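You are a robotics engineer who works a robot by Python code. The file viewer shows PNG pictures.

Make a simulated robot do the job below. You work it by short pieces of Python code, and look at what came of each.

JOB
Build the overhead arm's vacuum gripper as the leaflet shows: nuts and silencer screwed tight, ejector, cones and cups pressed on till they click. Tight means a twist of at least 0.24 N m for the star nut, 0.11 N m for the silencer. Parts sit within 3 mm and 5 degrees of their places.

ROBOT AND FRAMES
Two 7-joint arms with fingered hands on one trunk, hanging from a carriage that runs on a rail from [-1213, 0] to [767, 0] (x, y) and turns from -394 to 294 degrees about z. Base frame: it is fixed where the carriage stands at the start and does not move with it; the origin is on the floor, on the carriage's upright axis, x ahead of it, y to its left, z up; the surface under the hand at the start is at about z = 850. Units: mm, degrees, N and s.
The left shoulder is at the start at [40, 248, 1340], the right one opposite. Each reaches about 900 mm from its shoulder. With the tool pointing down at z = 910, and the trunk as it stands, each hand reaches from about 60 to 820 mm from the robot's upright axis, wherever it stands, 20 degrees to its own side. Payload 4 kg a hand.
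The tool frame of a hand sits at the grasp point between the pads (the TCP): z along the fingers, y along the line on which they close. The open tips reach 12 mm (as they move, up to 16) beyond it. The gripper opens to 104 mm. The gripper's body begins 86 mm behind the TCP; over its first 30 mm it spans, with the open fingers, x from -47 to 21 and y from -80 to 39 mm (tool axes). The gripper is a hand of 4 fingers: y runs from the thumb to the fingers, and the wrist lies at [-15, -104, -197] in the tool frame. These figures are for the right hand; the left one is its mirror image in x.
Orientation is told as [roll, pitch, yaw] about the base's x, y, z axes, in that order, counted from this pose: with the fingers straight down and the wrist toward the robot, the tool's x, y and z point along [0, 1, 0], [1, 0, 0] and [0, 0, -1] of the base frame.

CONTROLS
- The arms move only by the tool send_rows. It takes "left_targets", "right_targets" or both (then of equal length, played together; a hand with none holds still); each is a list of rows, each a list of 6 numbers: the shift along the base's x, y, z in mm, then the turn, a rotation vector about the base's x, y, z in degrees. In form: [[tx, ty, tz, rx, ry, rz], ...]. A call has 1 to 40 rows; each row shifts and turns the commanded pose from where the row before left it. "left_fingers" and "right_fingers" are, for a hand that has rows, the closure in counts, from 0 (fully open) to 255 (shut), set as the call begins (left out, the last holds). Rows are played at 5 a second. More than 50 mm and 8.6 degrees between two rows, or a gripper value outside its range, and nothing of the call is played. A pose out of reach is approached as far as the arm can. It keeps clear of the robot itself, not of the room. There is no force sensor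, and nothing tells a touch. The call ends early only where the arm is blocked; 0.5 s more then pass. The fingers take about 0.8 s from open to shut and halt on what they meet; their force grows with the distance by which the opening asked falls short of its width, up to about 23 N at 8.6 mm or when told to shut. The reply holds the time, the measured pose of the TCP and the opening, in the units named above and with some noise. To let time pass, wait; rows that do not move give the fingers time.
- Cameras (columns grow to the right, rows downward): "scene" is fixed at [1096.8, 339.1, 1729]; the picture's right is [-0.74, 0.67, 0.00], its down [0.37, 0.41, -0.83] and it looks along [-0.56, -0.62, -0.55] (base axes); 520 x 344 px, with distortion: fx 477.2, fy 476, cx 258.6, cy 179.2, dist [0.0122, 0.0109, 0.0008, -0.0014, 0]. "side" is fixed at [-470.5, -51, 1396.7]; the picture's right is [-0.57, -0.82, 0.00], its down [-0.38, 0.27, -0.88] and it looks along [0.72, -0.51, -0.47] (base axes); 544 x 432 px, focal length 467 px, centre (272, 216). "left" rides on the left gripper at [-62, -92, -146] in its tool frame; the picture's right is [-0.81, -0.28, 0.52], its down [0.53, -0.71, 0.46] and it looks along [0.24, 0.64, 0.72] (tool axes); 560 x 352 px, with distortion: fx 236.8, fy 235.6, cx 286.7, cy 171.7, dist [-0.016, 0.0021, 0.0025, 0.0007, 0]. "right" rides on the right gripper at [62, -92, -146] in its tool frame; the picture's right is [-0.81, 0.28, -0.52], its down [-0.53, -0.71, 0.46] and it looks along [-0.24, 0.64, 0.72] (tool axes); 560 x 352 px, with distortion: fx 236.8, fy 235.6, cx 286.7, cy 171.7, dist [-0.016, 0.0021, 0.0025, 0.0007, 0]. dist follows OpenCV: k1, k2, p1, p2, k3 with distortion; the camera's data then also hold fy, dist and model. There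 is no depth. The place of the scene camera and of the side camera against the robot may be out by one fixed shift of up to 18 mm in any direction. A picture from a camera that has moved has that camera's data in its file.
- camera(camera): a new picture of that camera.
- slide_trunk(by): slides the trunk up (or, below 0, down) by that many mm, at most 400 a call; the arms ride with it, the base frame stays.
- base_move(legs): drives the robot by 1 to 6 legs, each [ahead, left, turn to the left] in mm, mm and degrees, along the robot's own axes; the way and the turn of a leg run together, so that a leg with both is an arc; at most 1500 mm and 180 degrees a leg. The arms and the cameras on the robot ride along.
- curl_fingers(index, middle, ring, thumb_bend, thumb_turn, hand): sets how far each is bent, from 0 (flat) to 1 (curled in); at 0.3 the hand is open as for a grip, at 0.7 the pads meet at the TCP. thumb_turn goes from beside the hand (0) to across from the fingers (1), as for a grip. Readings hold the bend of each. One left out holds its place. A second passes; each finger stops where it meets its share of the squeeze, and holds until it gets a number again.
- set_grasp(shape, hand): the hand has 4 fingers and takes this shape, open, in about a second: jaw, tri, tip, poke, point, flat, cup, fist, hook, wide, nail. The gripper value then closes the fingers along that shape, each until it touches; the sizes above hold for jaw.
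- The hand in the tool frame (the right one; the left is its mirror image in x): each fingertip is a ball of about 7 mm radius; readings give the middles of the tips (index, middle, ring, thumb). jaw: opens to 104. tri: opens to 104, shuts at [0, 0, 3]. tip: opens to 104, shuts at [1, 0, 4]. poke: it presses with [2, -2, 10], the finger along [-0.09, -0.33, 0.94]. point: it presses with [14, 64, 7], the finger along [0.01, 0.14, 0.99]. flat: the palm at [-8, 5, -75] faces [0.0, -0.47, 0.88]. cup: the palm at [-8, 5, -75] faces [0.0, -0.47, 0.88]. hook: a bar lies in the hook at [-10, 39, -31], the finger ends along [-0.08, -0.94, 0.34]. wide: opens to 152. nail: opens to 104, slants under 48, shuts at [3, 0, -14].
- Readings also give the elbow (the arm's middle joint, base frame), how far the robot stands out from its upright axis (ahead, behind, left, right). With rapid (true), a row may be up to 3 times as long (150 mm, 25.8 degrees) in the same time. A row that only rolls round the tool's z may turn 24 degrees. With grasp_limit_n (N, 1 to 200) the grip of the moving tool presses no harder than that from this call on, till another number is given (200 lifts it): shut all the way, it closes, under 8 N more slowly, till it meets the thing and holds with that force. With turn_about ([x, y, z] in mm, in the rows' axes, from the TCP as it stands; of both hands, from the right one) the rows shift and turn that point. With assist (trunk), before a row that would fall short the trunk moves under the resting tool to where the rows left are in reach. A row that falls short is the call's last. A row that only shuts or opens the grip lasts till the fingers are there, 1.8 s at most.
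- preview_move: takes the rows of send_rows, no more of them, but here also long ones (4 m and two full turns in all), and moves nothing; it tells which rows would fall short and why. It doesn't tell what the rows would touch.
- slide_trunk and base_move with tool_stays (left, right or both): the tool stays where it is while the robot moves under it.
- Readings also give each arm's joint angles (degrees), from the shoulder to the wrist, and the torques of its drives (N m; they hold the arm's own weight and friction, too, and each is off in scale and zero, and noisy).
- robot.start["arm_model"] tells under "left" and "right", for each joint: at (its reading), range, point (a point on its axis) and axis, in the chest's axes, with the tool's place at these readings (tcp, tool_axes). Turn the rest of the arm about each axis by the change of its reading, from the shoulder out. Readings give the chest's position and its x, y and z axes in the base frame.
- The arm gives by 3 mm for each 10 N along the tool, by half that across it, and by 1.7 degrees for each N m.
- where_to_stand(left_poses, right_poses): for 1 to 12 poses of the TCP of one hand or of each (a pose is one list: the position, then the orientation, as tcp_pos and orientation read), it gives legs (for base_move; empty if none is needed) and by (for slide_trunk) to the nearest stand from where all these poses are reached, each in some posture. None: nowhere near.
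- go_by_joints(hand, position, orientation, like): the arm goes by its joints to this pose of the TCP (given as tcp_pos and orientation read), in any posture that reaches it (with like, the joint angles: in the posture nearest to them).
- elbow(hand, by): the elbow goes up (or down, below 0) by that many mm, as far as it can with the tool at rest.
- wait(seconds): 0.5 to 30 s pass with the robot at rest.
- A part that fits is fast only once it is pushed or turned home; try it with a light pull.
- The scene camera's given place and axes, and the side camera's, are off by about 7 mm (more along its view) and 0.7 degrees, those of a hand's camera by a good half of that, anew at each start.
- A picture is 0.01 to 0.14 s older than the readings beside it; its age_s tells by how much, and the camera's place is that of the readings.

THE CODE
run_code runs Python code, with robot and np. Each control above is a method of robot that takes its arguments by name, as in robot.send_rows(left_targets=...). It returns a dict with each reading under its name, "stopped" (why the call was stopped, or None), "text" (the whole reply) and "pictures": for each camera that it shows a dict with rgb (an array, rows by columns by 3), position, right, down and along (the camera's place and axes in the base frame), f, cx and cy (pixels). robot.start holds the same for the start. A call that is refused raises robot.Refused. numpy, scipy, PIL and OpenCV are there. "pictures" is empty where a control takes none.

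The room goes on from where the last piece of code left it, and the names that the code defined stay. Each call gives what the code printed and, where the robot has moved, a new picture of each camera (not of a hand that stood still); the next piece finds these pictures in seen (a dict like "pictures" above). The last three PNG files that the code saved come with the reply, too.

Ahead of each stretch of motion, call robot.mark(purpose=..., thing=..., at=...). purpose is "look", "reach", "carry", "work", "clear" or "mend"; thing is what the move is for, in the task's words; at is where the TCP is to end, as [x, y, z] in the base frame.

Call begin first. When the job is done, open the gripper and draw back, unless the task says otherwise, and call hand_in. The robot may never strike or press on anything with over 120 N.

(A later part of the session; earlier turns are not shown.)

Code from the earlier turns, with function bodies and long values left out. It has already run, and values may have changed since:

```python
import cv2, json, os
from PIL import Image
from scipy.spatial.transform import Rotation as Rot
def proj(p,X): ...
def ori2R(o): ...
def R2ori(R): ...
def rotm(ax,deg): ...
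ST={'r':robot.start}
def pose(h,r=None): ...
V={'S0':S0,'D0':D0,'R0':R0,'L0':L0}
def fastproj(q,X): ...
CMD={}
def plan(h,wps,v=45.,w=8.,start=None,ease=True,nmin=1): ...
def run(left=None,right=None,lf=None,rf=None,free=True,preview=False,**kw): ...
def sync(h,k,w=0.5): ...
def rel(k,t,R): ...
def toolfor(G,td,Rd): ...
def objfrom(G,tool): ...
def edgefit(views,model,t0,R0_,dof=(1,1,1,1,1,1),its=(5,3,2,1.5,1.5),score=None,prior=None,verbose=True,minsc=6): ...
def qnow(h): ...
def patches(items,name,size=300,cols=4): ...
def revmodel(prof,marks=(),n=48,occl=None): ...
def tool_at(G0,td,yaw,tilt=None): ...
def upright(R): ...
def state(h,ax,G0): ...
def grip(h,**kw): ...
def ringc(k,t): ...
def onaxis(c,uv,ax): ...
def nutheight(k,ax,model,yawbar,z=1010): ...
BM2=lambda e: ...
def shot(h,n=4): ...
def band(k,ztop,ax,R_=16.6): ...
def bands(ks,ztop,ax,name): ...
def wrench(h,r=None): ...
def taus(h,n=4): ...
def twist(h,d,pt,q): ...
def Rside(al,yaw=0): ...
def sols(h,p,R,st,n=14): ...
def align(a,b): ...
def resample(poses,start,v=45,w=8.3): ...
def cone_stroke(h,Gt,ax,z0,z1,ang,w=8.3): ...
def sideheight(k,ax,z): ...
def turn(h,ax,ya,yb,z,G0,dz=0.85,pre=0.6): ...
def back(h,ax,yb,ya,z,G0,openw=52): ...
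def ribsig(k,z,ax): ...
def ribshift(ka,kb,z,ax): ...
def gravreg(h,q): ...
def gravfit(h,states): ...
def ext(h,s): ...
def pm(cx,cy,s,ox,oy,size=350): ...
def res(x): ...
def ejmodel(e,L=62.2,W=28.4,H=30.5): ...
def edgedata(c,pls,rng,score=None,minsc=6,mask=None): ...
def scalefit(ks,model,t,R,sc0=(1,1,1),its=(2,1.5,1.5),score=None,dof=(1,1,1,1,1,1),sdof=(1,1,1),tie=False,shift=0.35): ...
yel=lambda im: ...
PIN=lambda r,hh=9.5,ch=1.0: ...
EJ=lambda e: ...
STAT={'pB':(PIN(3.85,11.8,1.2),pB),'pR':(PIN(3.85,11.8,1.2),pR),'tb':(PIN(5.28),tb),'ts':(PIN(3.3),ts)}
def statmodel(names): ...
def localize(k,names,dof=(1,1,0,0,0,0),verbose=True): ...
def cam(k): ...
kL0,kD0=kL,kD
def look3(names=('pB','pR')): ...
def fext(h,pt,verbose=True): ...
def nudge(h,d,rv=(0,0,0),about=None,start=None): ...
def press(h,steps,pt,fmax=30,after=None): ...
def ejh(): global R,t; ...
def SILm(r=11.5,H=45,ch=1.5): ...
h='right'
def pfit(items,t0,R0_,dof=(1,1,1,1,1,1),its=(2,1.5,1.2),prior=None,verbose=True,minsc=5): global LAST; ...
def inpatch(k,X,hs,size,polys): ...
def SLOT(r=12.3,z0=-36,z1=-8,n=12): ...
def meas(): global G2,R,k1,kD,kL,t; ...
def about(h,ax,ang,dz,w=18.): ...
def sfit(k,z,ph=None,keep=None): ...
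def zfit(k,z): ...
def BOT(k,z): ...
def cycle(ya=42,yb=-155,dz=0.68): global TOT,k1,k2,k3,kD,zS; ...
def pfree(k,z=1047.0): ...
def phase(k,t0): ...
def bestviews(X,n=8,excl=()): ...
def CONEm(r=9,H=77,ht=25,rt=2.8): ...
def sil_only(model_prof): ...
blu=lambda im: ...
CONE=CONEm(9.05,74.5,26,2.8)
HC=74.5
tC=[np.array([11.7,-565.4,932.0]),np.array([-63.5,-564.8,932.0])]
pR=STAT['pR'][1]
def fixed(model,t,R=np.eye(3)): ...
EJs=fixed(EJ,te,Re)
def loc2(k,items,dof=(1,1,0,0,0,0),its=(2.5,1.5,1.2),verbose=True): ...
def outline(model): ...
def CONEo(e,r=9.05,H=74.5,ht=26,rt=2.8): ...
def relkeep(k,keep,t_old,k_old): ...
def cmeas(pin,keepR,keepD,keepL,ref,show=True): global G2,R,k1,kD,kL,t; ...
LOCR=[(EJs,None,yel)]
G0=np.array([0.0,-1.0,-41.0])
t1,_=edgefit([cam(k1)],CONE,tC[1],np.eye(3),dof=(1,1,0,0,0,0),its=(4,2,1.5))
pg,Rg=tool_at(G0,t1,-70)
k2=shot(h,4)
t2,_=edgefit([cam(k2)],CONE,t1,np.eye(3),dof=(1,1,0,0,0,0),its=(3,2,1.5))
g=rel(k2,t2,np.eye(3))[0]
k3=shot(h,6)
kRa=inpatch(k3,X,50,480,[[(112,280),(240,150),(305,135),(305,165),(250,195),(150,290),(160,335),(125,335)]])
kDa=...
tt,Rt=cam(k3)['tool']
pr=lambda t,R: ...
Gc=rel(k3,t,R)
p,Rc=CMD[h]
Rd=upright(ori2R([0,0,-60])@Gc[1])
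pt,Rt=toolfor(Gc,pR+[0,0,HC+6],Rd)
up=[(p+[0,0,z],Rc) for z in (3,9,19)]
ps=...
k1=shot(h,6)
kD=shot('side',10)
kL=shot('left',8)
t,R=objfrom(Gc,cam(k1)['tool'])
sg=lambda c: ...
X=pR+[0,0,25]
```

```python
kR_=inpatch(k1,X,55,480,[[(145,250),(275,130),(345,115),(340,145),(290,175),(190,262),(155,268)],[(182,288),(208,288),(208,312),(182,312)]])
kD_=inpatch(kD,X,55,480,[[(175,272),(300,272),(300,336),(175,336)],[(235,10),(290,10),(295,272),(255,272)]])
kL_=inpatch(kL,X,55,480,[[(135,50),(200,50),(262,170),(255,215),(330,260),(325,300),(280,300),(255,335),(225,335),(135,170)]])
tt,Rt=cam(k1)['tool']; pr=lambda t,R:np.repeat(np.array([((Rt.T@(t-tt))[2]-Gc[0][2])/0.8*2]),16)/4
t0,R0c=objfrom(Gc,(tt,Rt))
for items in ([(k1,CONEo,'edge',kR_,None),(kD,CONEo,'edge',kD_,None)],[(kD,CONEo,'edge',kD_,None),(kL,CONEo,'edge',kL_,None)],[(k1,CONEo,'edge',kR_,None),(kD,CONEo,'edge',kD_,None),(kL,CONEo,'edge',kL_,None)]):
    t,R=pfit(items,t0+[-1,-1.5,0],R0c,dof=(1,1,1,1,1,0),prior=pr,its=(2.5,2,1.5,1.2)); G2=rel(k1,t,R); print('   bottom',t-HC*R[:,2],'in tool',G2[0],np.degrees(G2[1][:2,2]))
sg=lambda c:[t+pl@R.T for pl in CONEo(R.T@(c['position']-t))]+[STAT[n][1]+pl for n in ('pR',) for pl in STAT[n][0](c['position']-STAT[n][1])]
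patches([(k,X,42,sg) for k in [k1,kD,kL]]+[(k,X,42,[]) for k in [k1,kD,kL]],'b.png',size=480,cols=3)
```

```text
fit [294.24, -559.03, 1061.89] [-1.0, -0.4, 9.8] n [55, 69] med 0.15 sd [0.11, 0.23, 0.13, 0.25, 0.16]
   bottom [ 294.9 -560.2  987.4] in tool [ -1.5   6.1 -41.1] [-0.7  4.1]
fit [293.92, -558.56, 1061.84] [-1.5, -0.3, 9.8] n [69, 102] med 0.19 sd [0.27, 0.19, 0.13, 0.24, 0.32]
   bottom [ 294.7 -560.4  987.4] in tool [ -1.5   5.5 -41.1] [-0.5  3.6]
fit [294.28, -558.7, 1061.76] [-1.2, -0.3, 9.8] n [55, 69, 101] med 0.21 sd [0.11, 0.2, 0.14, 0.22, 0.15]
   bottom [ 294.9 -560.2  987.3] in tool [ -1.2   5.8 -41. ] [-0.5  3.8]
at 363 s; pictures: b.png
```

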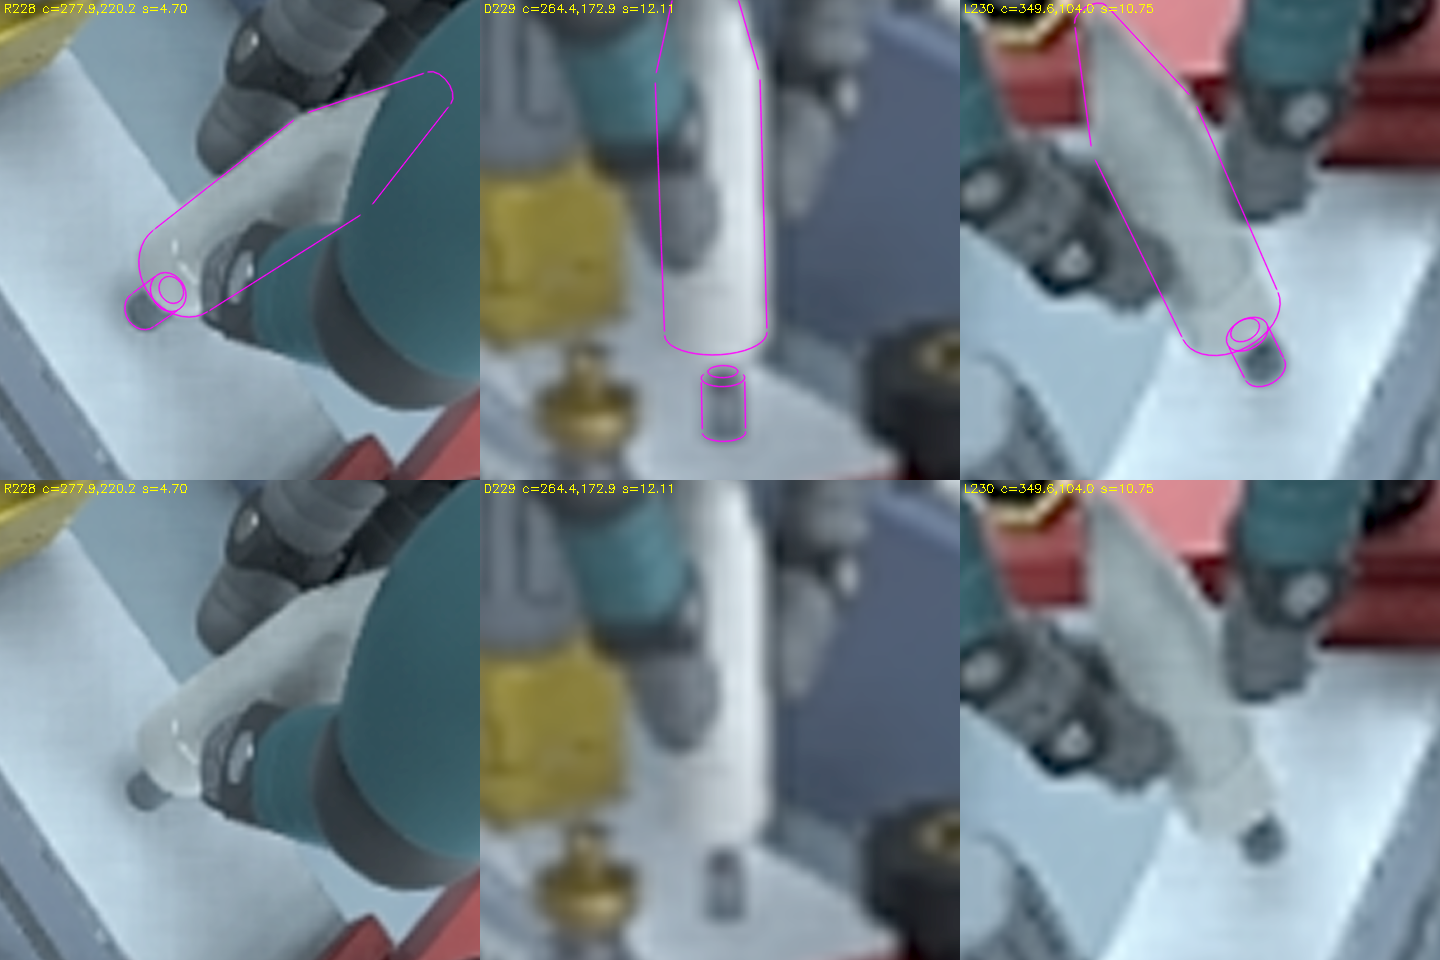

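```python
Gc=G2; ref=(t.copy(),R.copy(),(k1,kD,kL))
b=t-HC*R[:,2]; rv=np.degrees(Rot.from_matrix(upright(R)@R.T).as_rotvec())
bc=CMD[h][0]+CMD[h][1]@(Gc[0]-HC*Gc[1][:,2])
tgt=nudge(h,pR+[0,0,2.5]-b,rv,about=bc)
robot.mark(purpose='carry',thing='cone',at=(tgt[0]+[0,0,-11]).tolist())
run(right=plan(h,[tgt],v=3,w=1.5,nmin=2))
cmeas(pR,kR_,kD_,kL_,ref); Gc=G2
b=t-HC*R[:,2]; d=np.r_[(pR-b)[:2],0]; print('d',d)
if np.linalg.norm(d)<2:
    p,Rc=CMD[h]; dz=977.5-b[2]
    run(right=[(p+d+[0,0,z],Rc) for z in (-1,(dz-1)/2,dz)]); w=fext(h,pR); print(ST['r']['right_fingertips'])
    if w[2]>-4: press(h,[4],pR,fmax=5)
    cmeas(pR,kR_,kD_,kL_,ref)
```

```text
right at [ 291.4 -560.2 1014.9] [-0.7, -4.0, -60.2] err [ 0.9 -0.7 -0.4] [-0.1, 0.1, -0.23] w 9.1 q [81, 33, -100, 102, 44, -51, 59] rows 2 t 363.6
R231 camera shift [1.35, 1.29, -0.0] [170]
L233 camera shift [-0.09, -0.33, -0.0] [177]
fit [291.94, -560.57, 1056.62] [-0.5, -1.2, 9.8] n [54, 76, 98] med 0.18 sd [0.12, 0.19, 0.1, 0.2, 0.14]
   bottom [ 293.5 -560.9  982.1] in tool [ -1.7   4.6 -41.1] [-1.5  3.1]
d [-0.5  0.6  0. ]
right at [ 290.2 -558.7 1011. ] [-0.7, -4.0, -60.2] err [0.2 0.2 0.3] [-0.1, 0.1, -0.23] w 9.2 q [80, 33, -100, 102, 43, -50, 59] rows 3 t 364.6
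  hand pushes with [ 0.6 -0.3  0.1] twist -0.04
[[7.9, 11.3, 3.0], [-7.8, 11.6, 4.3], [-26.0, -4.3, -64.7], [-0.4, -11.9, 3.0]]
right at [ 291.8 -558.  1008.2] [-0.7, -4.0, -60.2] err [1.8 0.9 1.5] [-0.1, 0.1, -0.23] w 9.2 q [80, 33, -100, 102, 42, -50, 59] rows 2 t 365.2
  hand pushes with [ 0.8 -0.5 -0.5] twist -0.03
  tips [[7.9, 11.3, 3.0], [-7.8, 11.6, 4.3], [-26.0, -4.3, -64.7], [-0.4, -11.9, 3.0]]
R234 camera shift [0.24, 0.64, -0.0] [165]
L236 camera shift [-0.17, -0.27, -0.0] [178]
fit [291.54, -559.83, 1049.02] [-0.6, -0.7, 9.7] n [54, 74, 100] med 0.18 sd [0.11, 0.17, 0.1, 0.18, 0.13]
   bottom [ 292.5 -560.4  974.5] in tool [ -1.4   4.7 -41.1] [-1.   3.2]
at 365 s; pictures: scene, right, side, b.png
```

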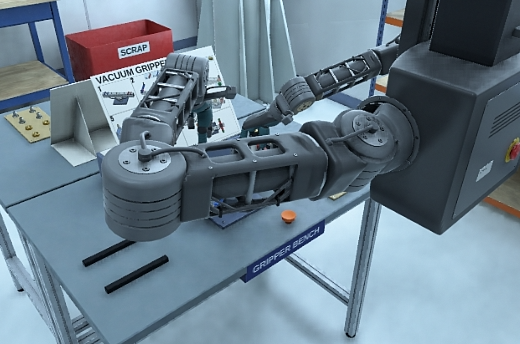

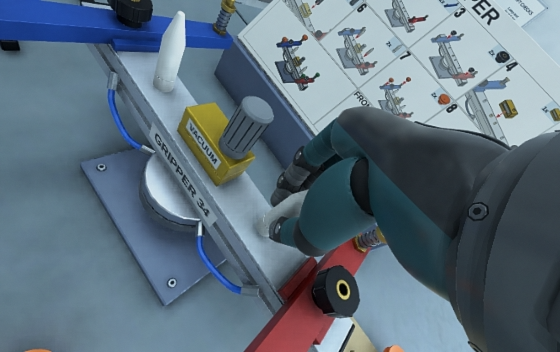

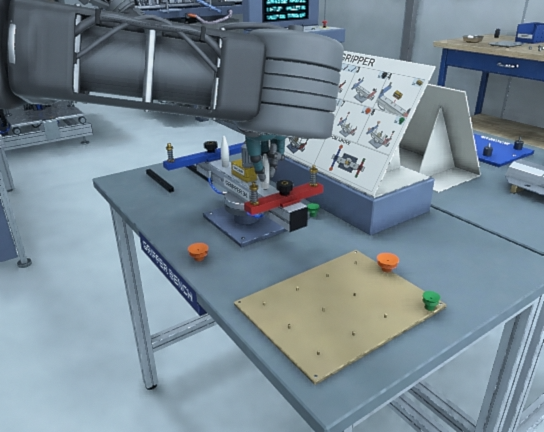

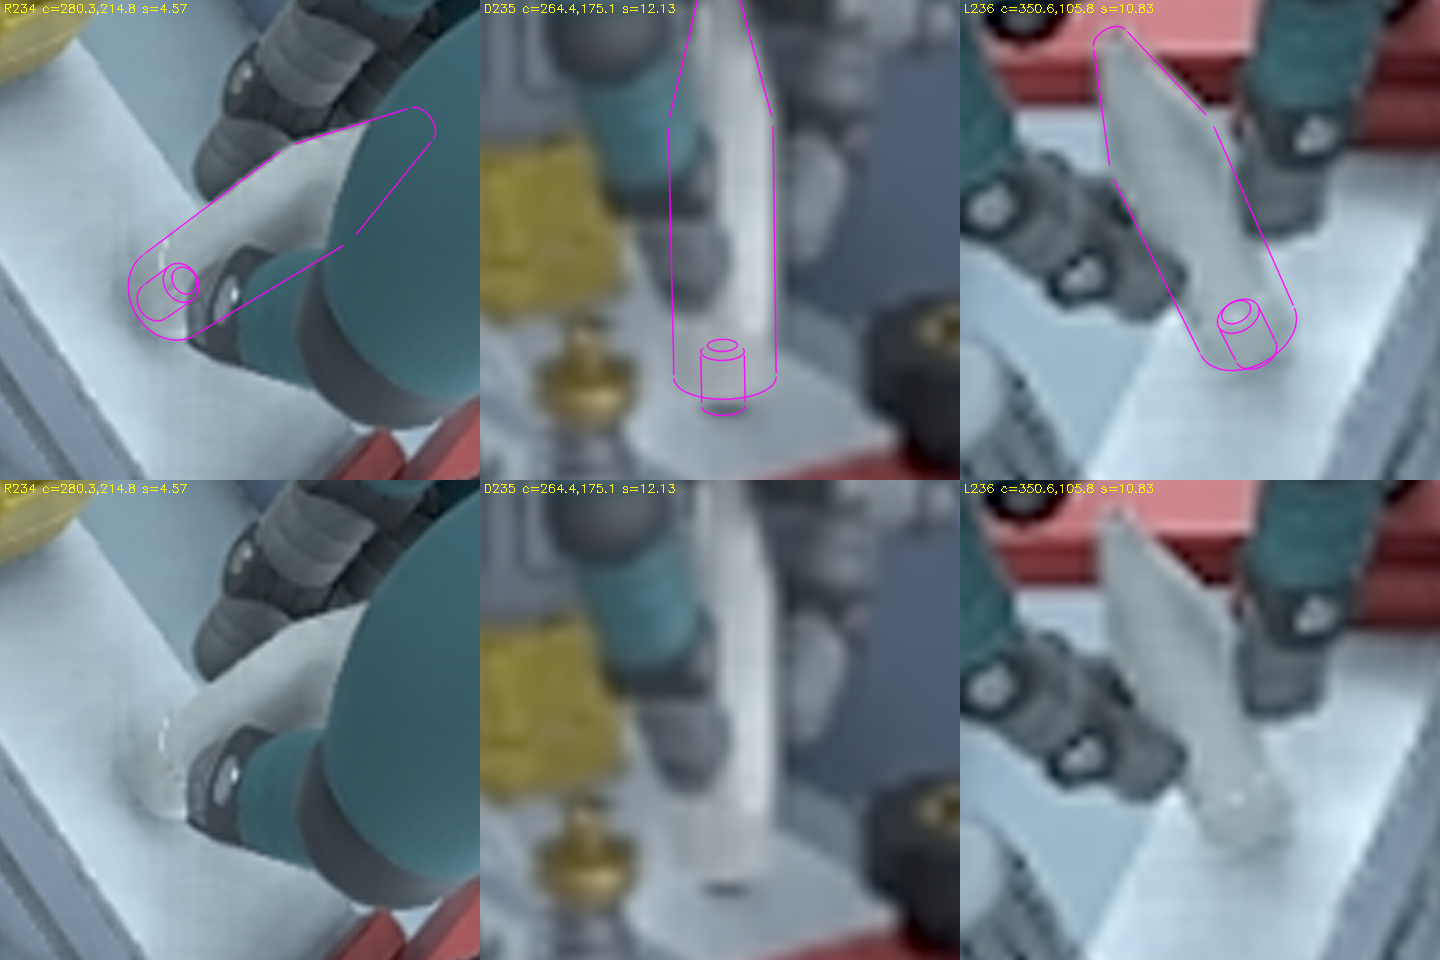

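```python
robot.mark(purpose='work',thing='cone',at=(CMD[h][0]+[0,0,-5]).tolist())
press(h,[6,4,4,3],pR,fmax=17)
cmeas(pR,kR_,kD_,kL_,ref,show=False)
e=pose(h)[0][2]-CMD[h][0][2]; p,Rc=CMD[h]; up=e+4.2
run(right=[(p+[0,0,up*f],Rc) for f in (0.33,0.66,0.88,1)]); fext(h,pR); print(ST['r']['right_fingertips'])
cmeas(pR,kR_,kD_,kL_,ref)
```

```text
right at [ 291.7 -558.1 1002.3] [-0.7, -4.1, -60.2] err [1.7 0.8 1.6] [-0.19, 0.05, -0.23] w 8.9 q [79, 33, -100, 102, 42, -50, 59] rows 2 t 366.1
  hand pushes with [ 0.5 -0.7 -2.2] twist 0.05
  tips [[10.3, 10.9, 2.9], [-7.8, 11.6, 4.3], [-26.0, -4.3, -64.7], [-0.4, -11.9, 3.0]]
right at [ 291.8 -558.4 1001.9] [-0.5, -4.2, -60.2] err [1.8 0.5 5.2] [-0.17, -0.18, -0.22] w 9.3 q [79, 33, -100, 101, 42, -50, 59] rows 2 t 366.7
  hand pushes with [ 1.4 -2.4 -7.5] twist 0.07
  tips [[9.0, 9.2, 2.9], [-7.9, 11.1, 2.6], [-26.0, -4.3, -64.7], [-0.4, -11.9, 3.0]]
right at [ 292.1 -560.4 1001.9] [-0.7, -4.2, -60.2] err [ 2.1 -1.5  9.2] [-0.27, -0.0, -0.23] w 9.3 q [79, 33, -100, 101, 41, -50, 59] rows 2 t 367.5
  hand pushes with [  2.2  -4.  -14.8] twist 0.14
  tips [[9.6, 10.1, 3.0], [-7.9, 11.1, 2.6], [-26.0, -4.3, -64.7], [0.0, -12.7, 2.9]]
right at [ 292.  -558.4 1000.9] [-0.6, -4.2, -60.2] err [ 2.   0.5 11.2] [-0.22, -0.09, -0.22] w 9.5 q [79, 33, -100, 101, 41, -50, 59] rows 2 t 368.2
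  hand pushes with [  3.1  -7.3 -19.6] twist -0.01
  tips [[9.6, 10.1, 3.0], [-9.5, 9.6, 3.0], [-26.0, -4.3, -64.7], [-0.6, -11.9, 2.5]]
R237 camera shift [0.36, 0.45, -0.0] [163]
L239 camera shift [-0.35, 0.04, -0.0] [177]
fit [292.88, -560.57, 1042.81] [-0.1, 0.3, 9.8] n [53, 74, 95] med 0.25 sd [0.12, 0.18, 0.15, 0.2, 0.14]
   bottom [ 292.6 -560.8  968.3] in tool [ -1.    5.6 -41.4] [-0.3  4.1]
right at [ 290.3 -557.  1002.4] [-0.5, -3.9, -60.2] err [ 0.3  1.9 -2.7] [0.09, -0.03, -0.22] w 8.5 q [79, 33, -100, 102, 42, -50, 59] rows 4 t 369.2
  hand pushes with [-1.5 -0.1  6.6] twist 0.06
[[9.9, 10.9, 2.7], [-10.3, 11.0, 2.2], [-26.0, -4.3, -64.7], [-0.6, -11.9, 2.5]]
R240 camera shift [1.06, 1.0, -0.0] [165]
L242 camera shift [-0.09, 1.16, -0.0] [176]
fit [292.38, -560.17, 1044.25] [-0.1, -0.1, 9.8] n [53, 70, 99] med 0.2 sd [0.11, 0.16, 0.11, 0.2, 0.14]
   bottom [ 292.5 -560.2  969.7] in tool [ -1.1   6.1 -41.1] [-0.6  3.8]
at 369 s; pictures: scene, right, side, b.png
```

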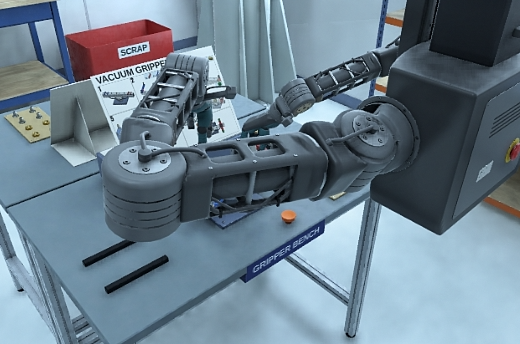

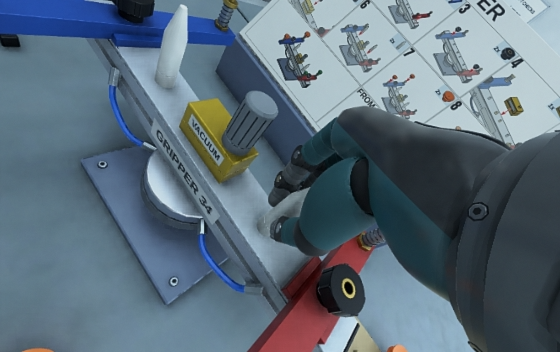

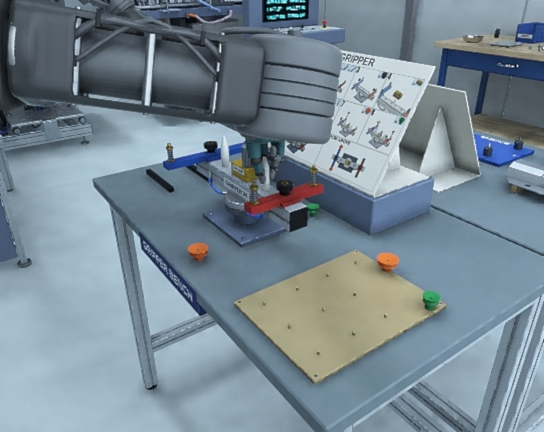

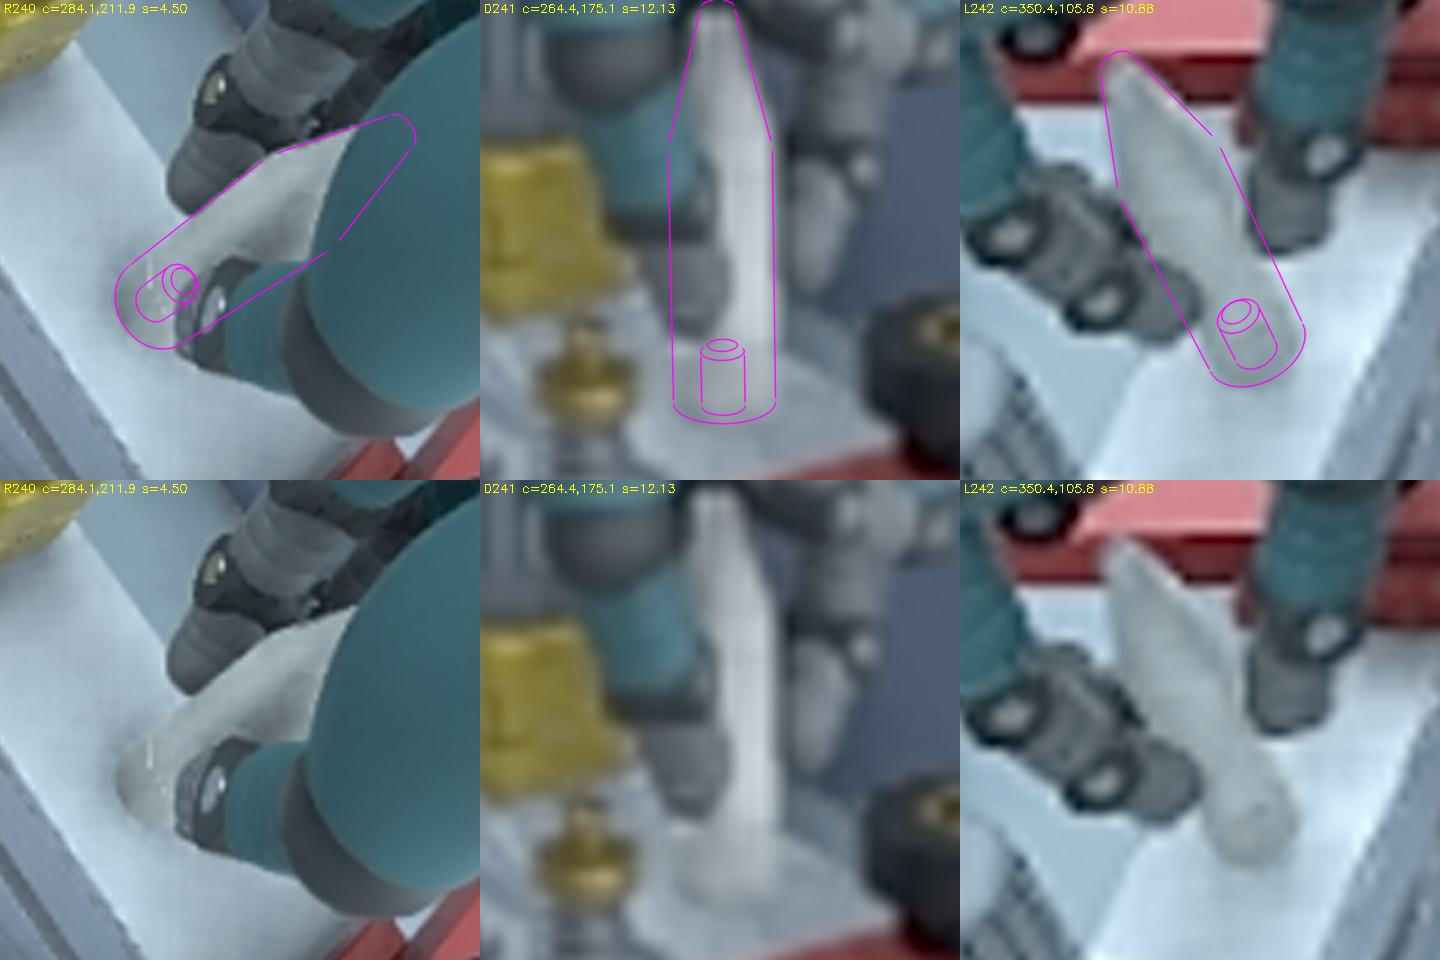

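```python
O1=np.array([302.9,-395.7,871.4]); O2=np.array([36.3,-675.1,879.6]); Gr1=np.array([312.9,-714.4,872.1]); Gr2=np.array([-91,-646.1,879.2])
patches([(k,O2-[0,0,8],32,[]) for k in ['R226','R223','R2',kD]]+[(k,O1-[0,0,8],32,[]) for k in ['R161','R164',kL,kD]]+[(k,Gr2-[0,0,8],32,[]) for k in ['R150','R203','R2',kD]]+[(k,Gr1-[0,0,8],32,[]) for k in ['R164','R198','L149',kD]],'a.png',size=350)
NBn=np.array([530.7,-450.3,1027.5]); NBf=np.array([534,-670.3,1027.5]); NRn=np.array([222.5,-485.5,1027.5]); NRf=np.array([223,-635.5,1027.5])
patches([(k,NBn-[0,0,18],32,[]) for k in ['R205','R214',kL,kD]]+[(k,NBf-[0,0,18],32,[]) for k in ['R147','R198','R228','R155']]+[(k,NRn-[0,0,18],32,[]) for k in ['R161','R198',kL,kD]]+[(k,NRf-[0,0,18],32,[]) for k in ['R164','R228','R188',kD]],'b.png',size=350)
```

```text
at 369 s; pictures: a.png, b.png
```

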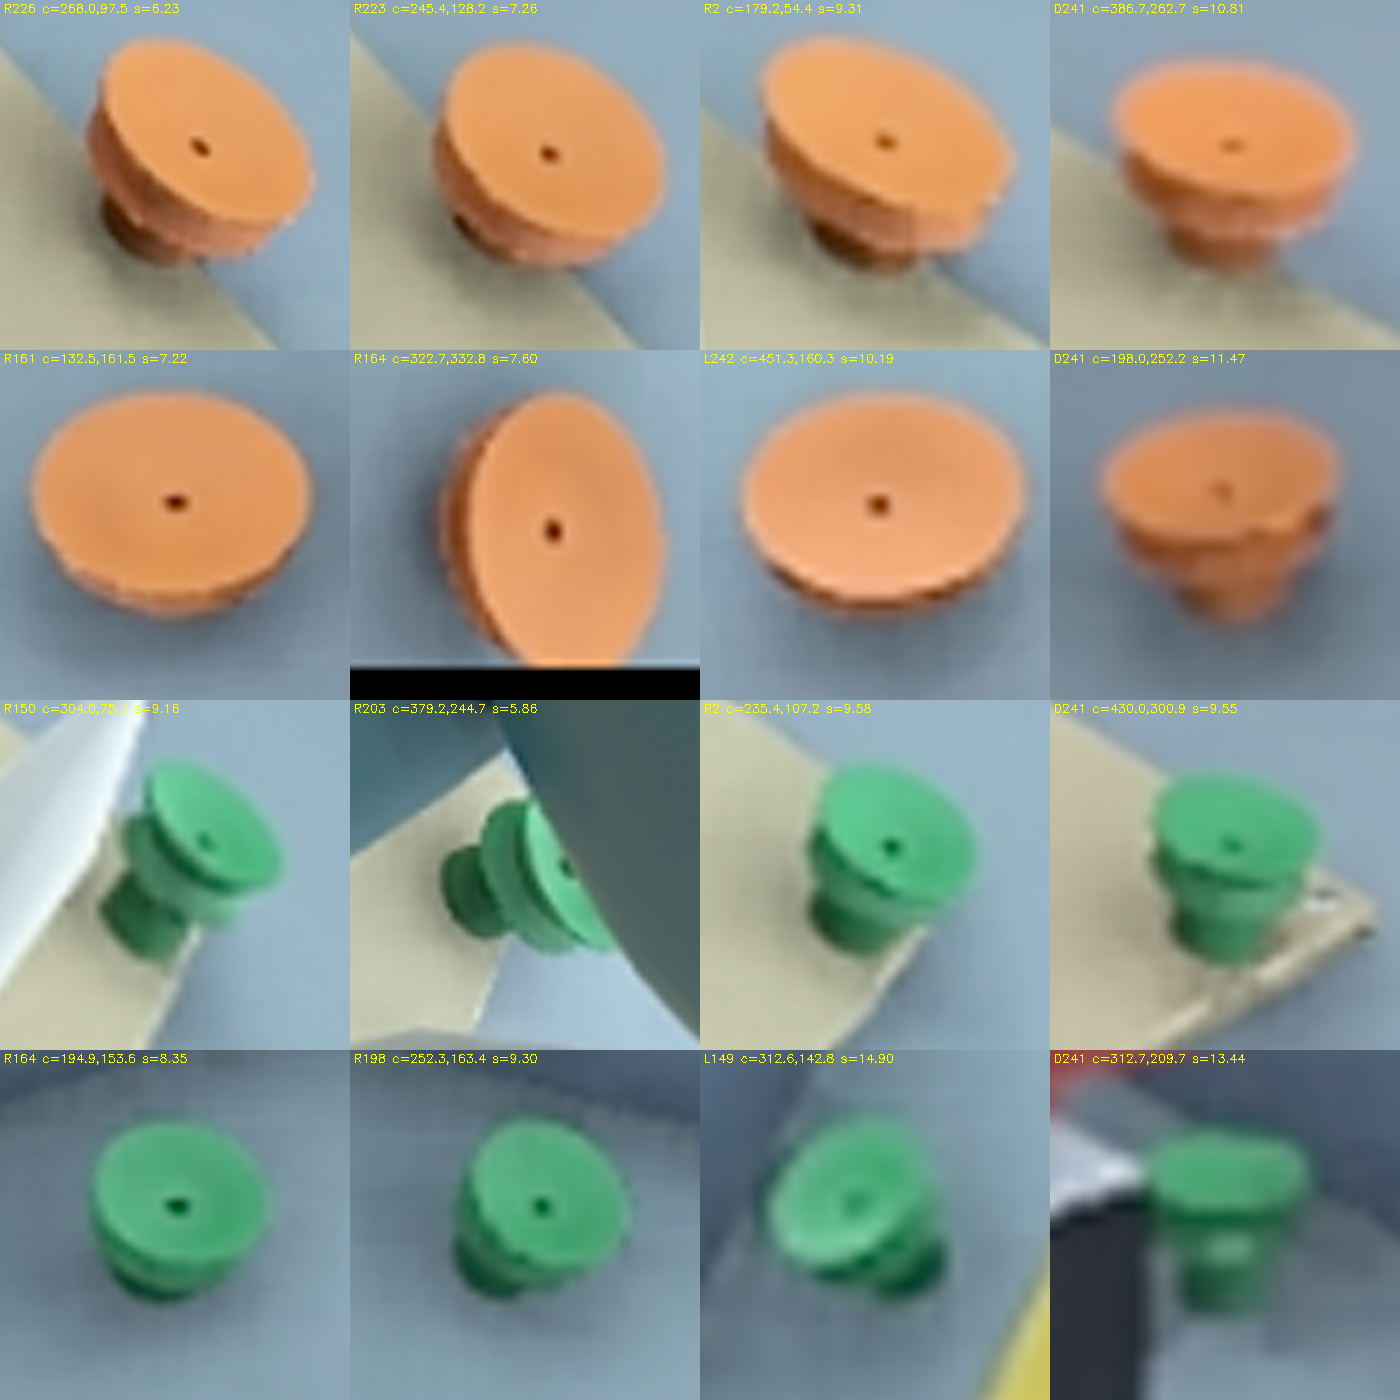

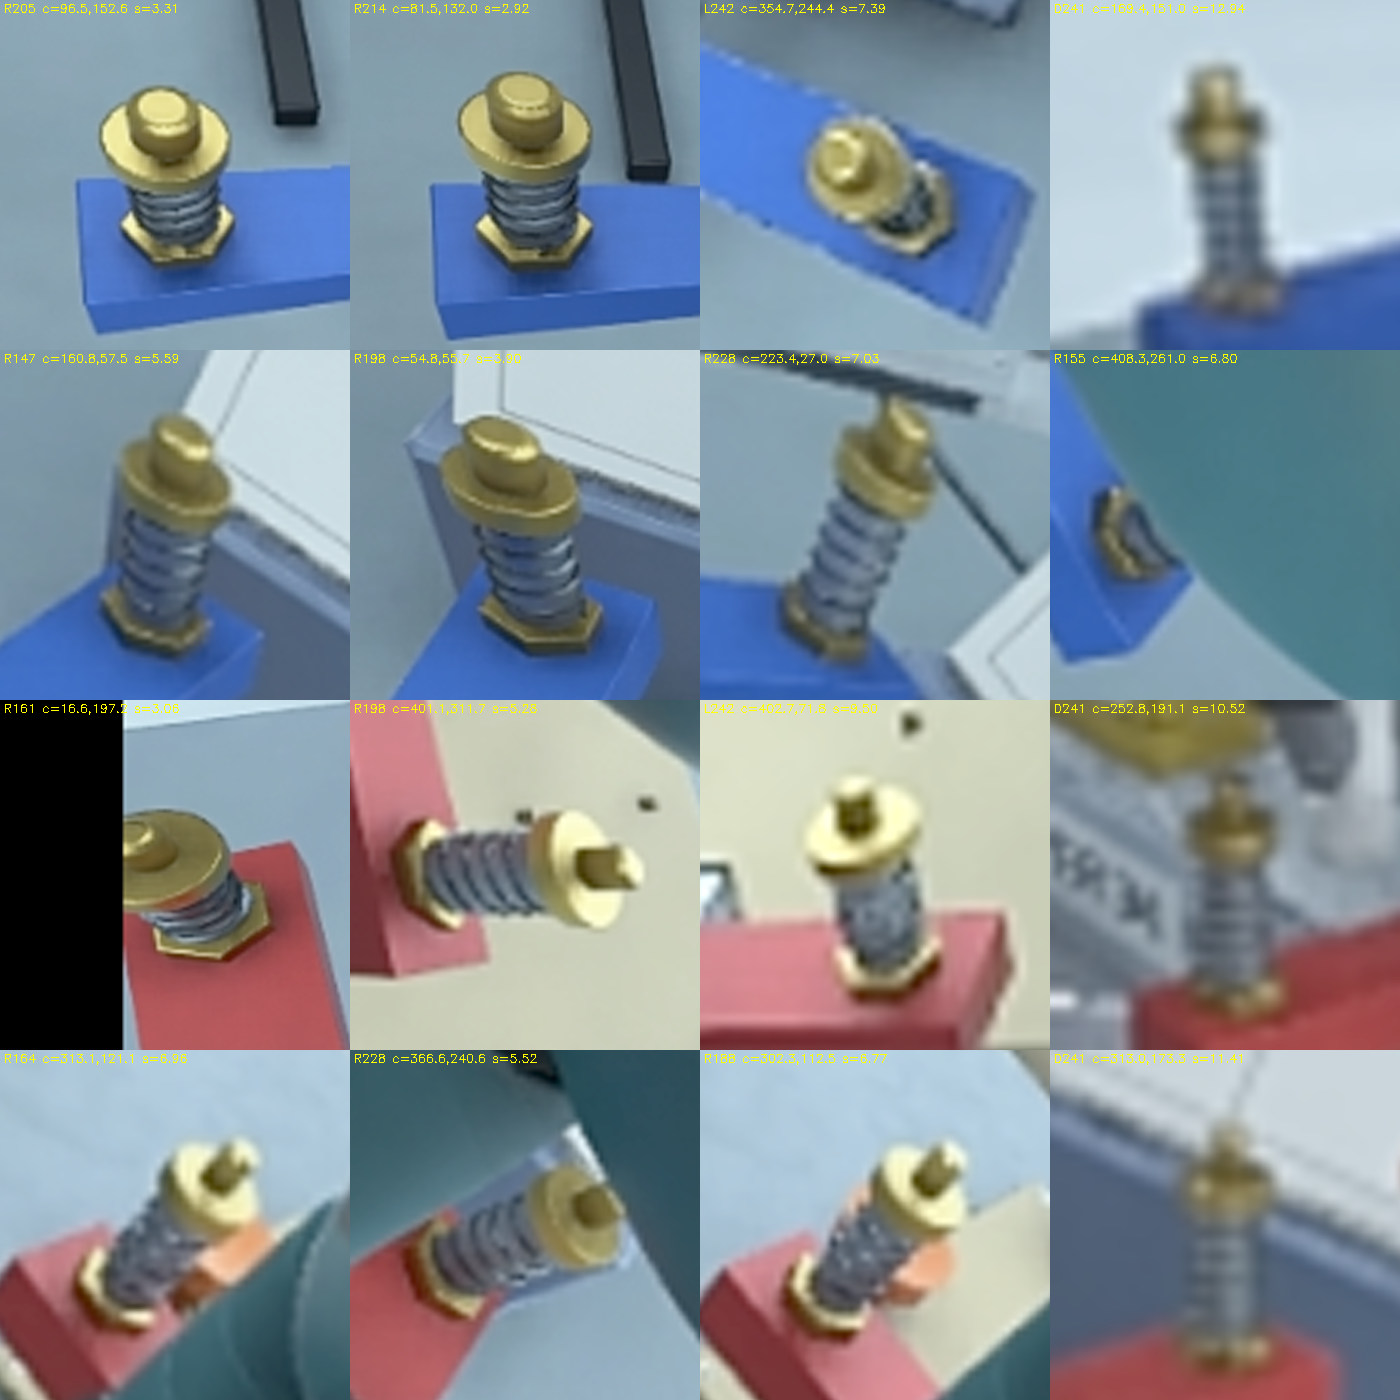

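```python
def CIRC(r,z=0,n=48):
    a=np.linspace(0,2*np.pi,n+1); pl=np.c_[r*np.cos(a),r*np.sin(a),z+0*a]
    return lambda e:[pl]
def chroma(im,w): return (im@np.array(w,float))/(im.sum(-1)+30)*300
org=lambda im:chroma(im,(1,0,-1)); grn=lambda im:chroma(im,(-1,1.5,-0.5))
def silfit(ks,prof,t,free,score,thr,ss=4,hs=36):
    """fit a turned outline by comparing rendered and seen masks; free: list of (i,j) entries of prof"""
    prof=np.array(prof,float); D=[]
    for k in ks:
        c=cam(k); uv=proj(c,t-[0,0,12])[0]; hp=int(hs*c['f']/((t-c['position'])@c['along'])*1.25); x0,y0=int(uv[0])-hp,int(uv[1])-hp
        im=score(c['rgb'].astype(float)); M=np.array([[1,0,-x0],[0,1,-y0]],float); D.append((c,x0,y0,hp,cv2.warpAffine(im,M,(2*hp,2*hp),borderMode=cv2.BORDER_REPLICATE)))
    return D
def render(c,x0,y0,hp,prof,t,R=np.eye(3),ss=6):
    a=np.linspace(0,2*np.pi,40,endpoint=False); m=np.zeros((2*hp*ss,2*hp*ss),np.uint8)
    C=[fastproj(c,t+np.c_[r*np.cos(a),r*np.sin(a),z+0*a]@R.T) for r,z in prof]
    for A,B in zip(C[:-1],C[1:]):
        P=((np.vstack([A,B])-[x0,y0]+0.5)*ss-0.5); hull=cv2.convexHull(P.astype(np.float32)); cv2.fillConvexPoly(m,np.round(hull*16).astype(np.int32),255,cv2.LINE_8,4)
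    return cv2.resize(m,(2*hp,2*hp),interpolation=cv2.INTER_AREA)/255.
D=silfit(['R226','R223','R2',kD],[(1,0)],O2,[],org,0)+silfit(['R150','R2',kD,'R152'],[(1,0)],Gr2,[],grn,0,hs=26)
Image.fromarray(np.hstack([cv2.resize(np.clip(d[4]*1.2+80,0,255).astype(np.uint8),(200,200),interpolation=cv2.INTER_NEAREST) for d in D])).save('a.png')
print([(np.percentile(d[4],[5,50,95]).round()) for d in D])
```

```text
[array([-32.,  18., 101.]), array([-32.,  18., 101.]), array([-32.,  15., 101.]), array([-30.,  21., 105.]), array([  7.,  12., 111.]), array([ 10.,  13., 115.]), array([  6.,  10., 115.]), array([  7.,  12., 108.])]
at 369 s; pictures: a.png
```

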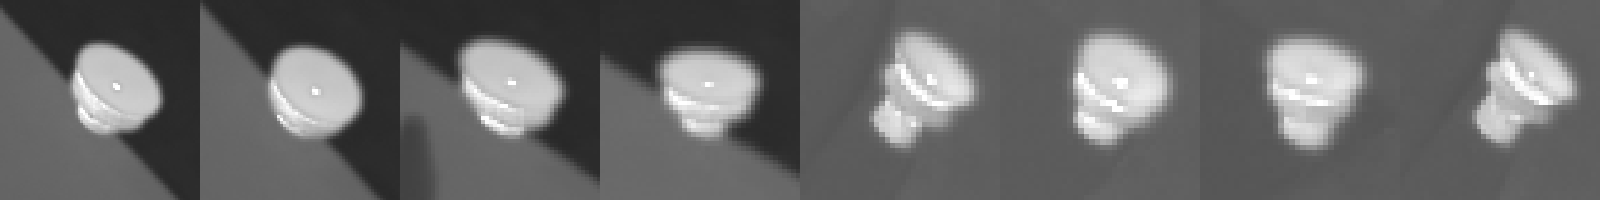

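```python
CUP={}
for nm,X0,r0,vs in (('O2',O2,21.5,['R226','R223','R2',kD,'R150']),('O1',O1,21.5,['R161','R155','R164',kL,kD]),('G2',Gr2,14.5,['R150','R2',kD,'R152']),('G1',Gr1,14.5,['R164','R198','L149',kD,'R188'])):
    t,R,sc=scalefit(vs,CIRC(r0),X0+[0,0,4],np.eye(3),dof=(1,1,1,0,0,0),sdof=(1,0,0),tie=True,its=(2,1.5,1.2),shift=0.5); CUP[nm]=t; print(nm,r0*sc[0])
profO=[(9.8,-26.5),(9.8,-14.5),(18.8,-11.5),(18.8,-9.5),(16,-6.5),(21.6,-1),(21.6,0)]
profG=[(7.8,-26.5),(7.8,-14.5),(12.8,-11.5),(12.8,-9.5),(11,-6.5),(14.8,-1),(14.8,0)]
MO=revmodel(profO,n=32); MG=revmodel(profG,n=32)
f=lambda M,nm:(lambda c:[CUP[nm]+pl for pl in M(c['position']-CUP[nm])])
patches([(k,CUP['O2']-[0,0,12],30,f(MO,'O2')) for k in ['R226','R150','R2',kD]]+[(k,CUP['O1']-[0,0,12],30,f(MO,'O1')) for k in ['R161','R164','S144',kD]]+[(k,CUP['G2']-[0,0,12],24,f(MG,'G2')) for k in ['R150','R203','R152',kD]],'a.png',size=380)
```

```text
fit [35.55, -675.76, 883.1] [0.0, 0.0, 0.0] scale [0.98, 0.98, 1.0] med 0.06 shifts [0.5, 0.3, 0.2, 0.4, 0.2]
O2 21.067101913099947
fit [302.88, -395.14, 875.1] [0.0, 0.0, 0.0] scale [0.981, 0.981, 1.0] med 0.05 shifts [0.2, 0.5, 0.2, 0.1, 0.3]
O1 21.081368846143423
fit [-91.0, -645.61, 883.88] [0.0, 0.0, 0.0] scale [1.034, 1.034, 1.0] med 0.06 shifts [0.0, 0.1, 0.6, 0.5]
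G2 14.993168561074853
fit [312.98, -714.25, 875.63] [0.0, 0.0, 0.0] scale [1.025, 1.025, 1.0] med 0.07 shifts [0.5, 0.2, 0.2, 0.2, 0.9]
G1 14.86238383908319
at 369 s; pictures: a.png
```

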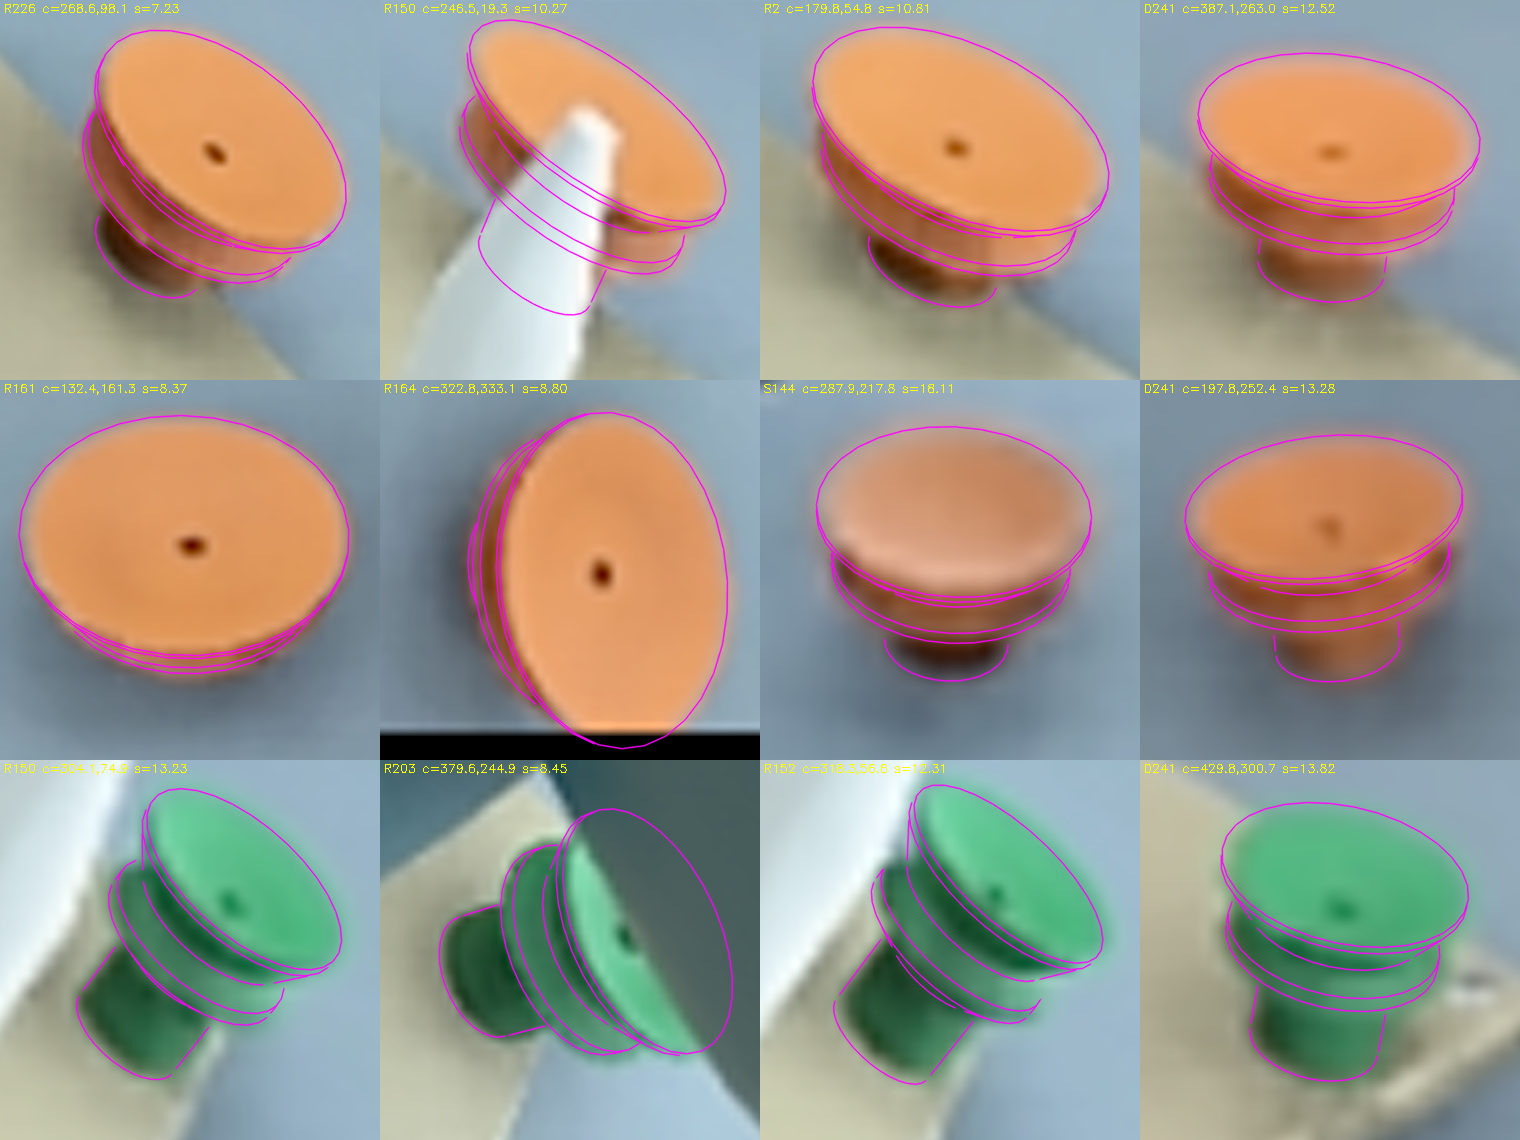

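```python
HK=25.3
profO=[(9.6,-HK),(9.6,-14.3),(18.9,-11.8),(18.9,-9.5),(16,-6.5),(21.1,-0.8),(21.1,0)]
profG=[(7.7,-HK),(7.7,-14.3),(13,-11.8),(13,-9.5),(11,-6.5),(14.9,-0.8),(14.9,0)]
MO=revmodel(profO,n=32); MG=revmodel(profG,n=32)
def NIPm(r,hs=9.0,rf=10.0,tf=4.0,ch=1.2): return revmodel([(rf,-hs-tf),(rf,-hs),(r,-hs),(r,-ch),(r-ch,0)],n=28)
NIP={}
for nm,X0,r0,vs in (('Bn',NBn,5.2,['R205','R208','R211','R220',kL,kD]),('Bf',NBf,5.2,['R147','R194','R198','R228','R197']),('Rn',NRn,3.2,['R198','R197',kL,kD,'R167']),('Rf',NRf,3.2,['R164','R228','R188',kD,'R191'])):
    t,R,sc=scalefit(vs,NIPm(r0),X0,np.eye(3),dof=(1,1,1,0,0,0),sdof=(1,0,1),tie=True,its=(2.5,2,1.5,1.2),shift=0.5); NIP[nm]=(NIPm(r0*sc[0],9*sc[2],10*sc[0],4*sc[2]),t,vs)
it=[]
for nm in NIP:
    M,t_,vs=NIP[nm]; it+=[(k,t_-[0,0,7],16,(lambda c,M=M,t_=t_:[t_+pl for pl in M(c['position']-t_)])) for k in vs[-5:]]
patches(it,'a.png',size=300,cols=5)
```

```text
fit [531.26, -450.05, 1029.58] [0.0, 0.0, 0.0] scale [0.863, 0.863, 1.177] med 0.23 shifts [0.3, 1.0, 1.4, 0.9, 0.5, 0.4]
fit [533.43, -667.46, 1031.34] [0.0, 0.0, 0.0] scale [0.906, 0.906, 1.041] med 0.07 shifts [0.1, 0.0, 0.2, 0.2, 0.1]
fit [222.53, -486.38, 1027.07] [0.0, 0.0, 0.0] scale [0.893, 0.893, 0.93] med 0.19 shifts [0.6, 0.6, 1.4, 0.1, 0.7]
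fit [221.44, -635.0, 1030.26] [0.0, 0.0, 0.0] scale [0.892, 0.892, 1.025] med 0.14 shifts [0.5, 0.1, 0.9, 0.3, 0.5]
at 369 s; pictures: a.png
```

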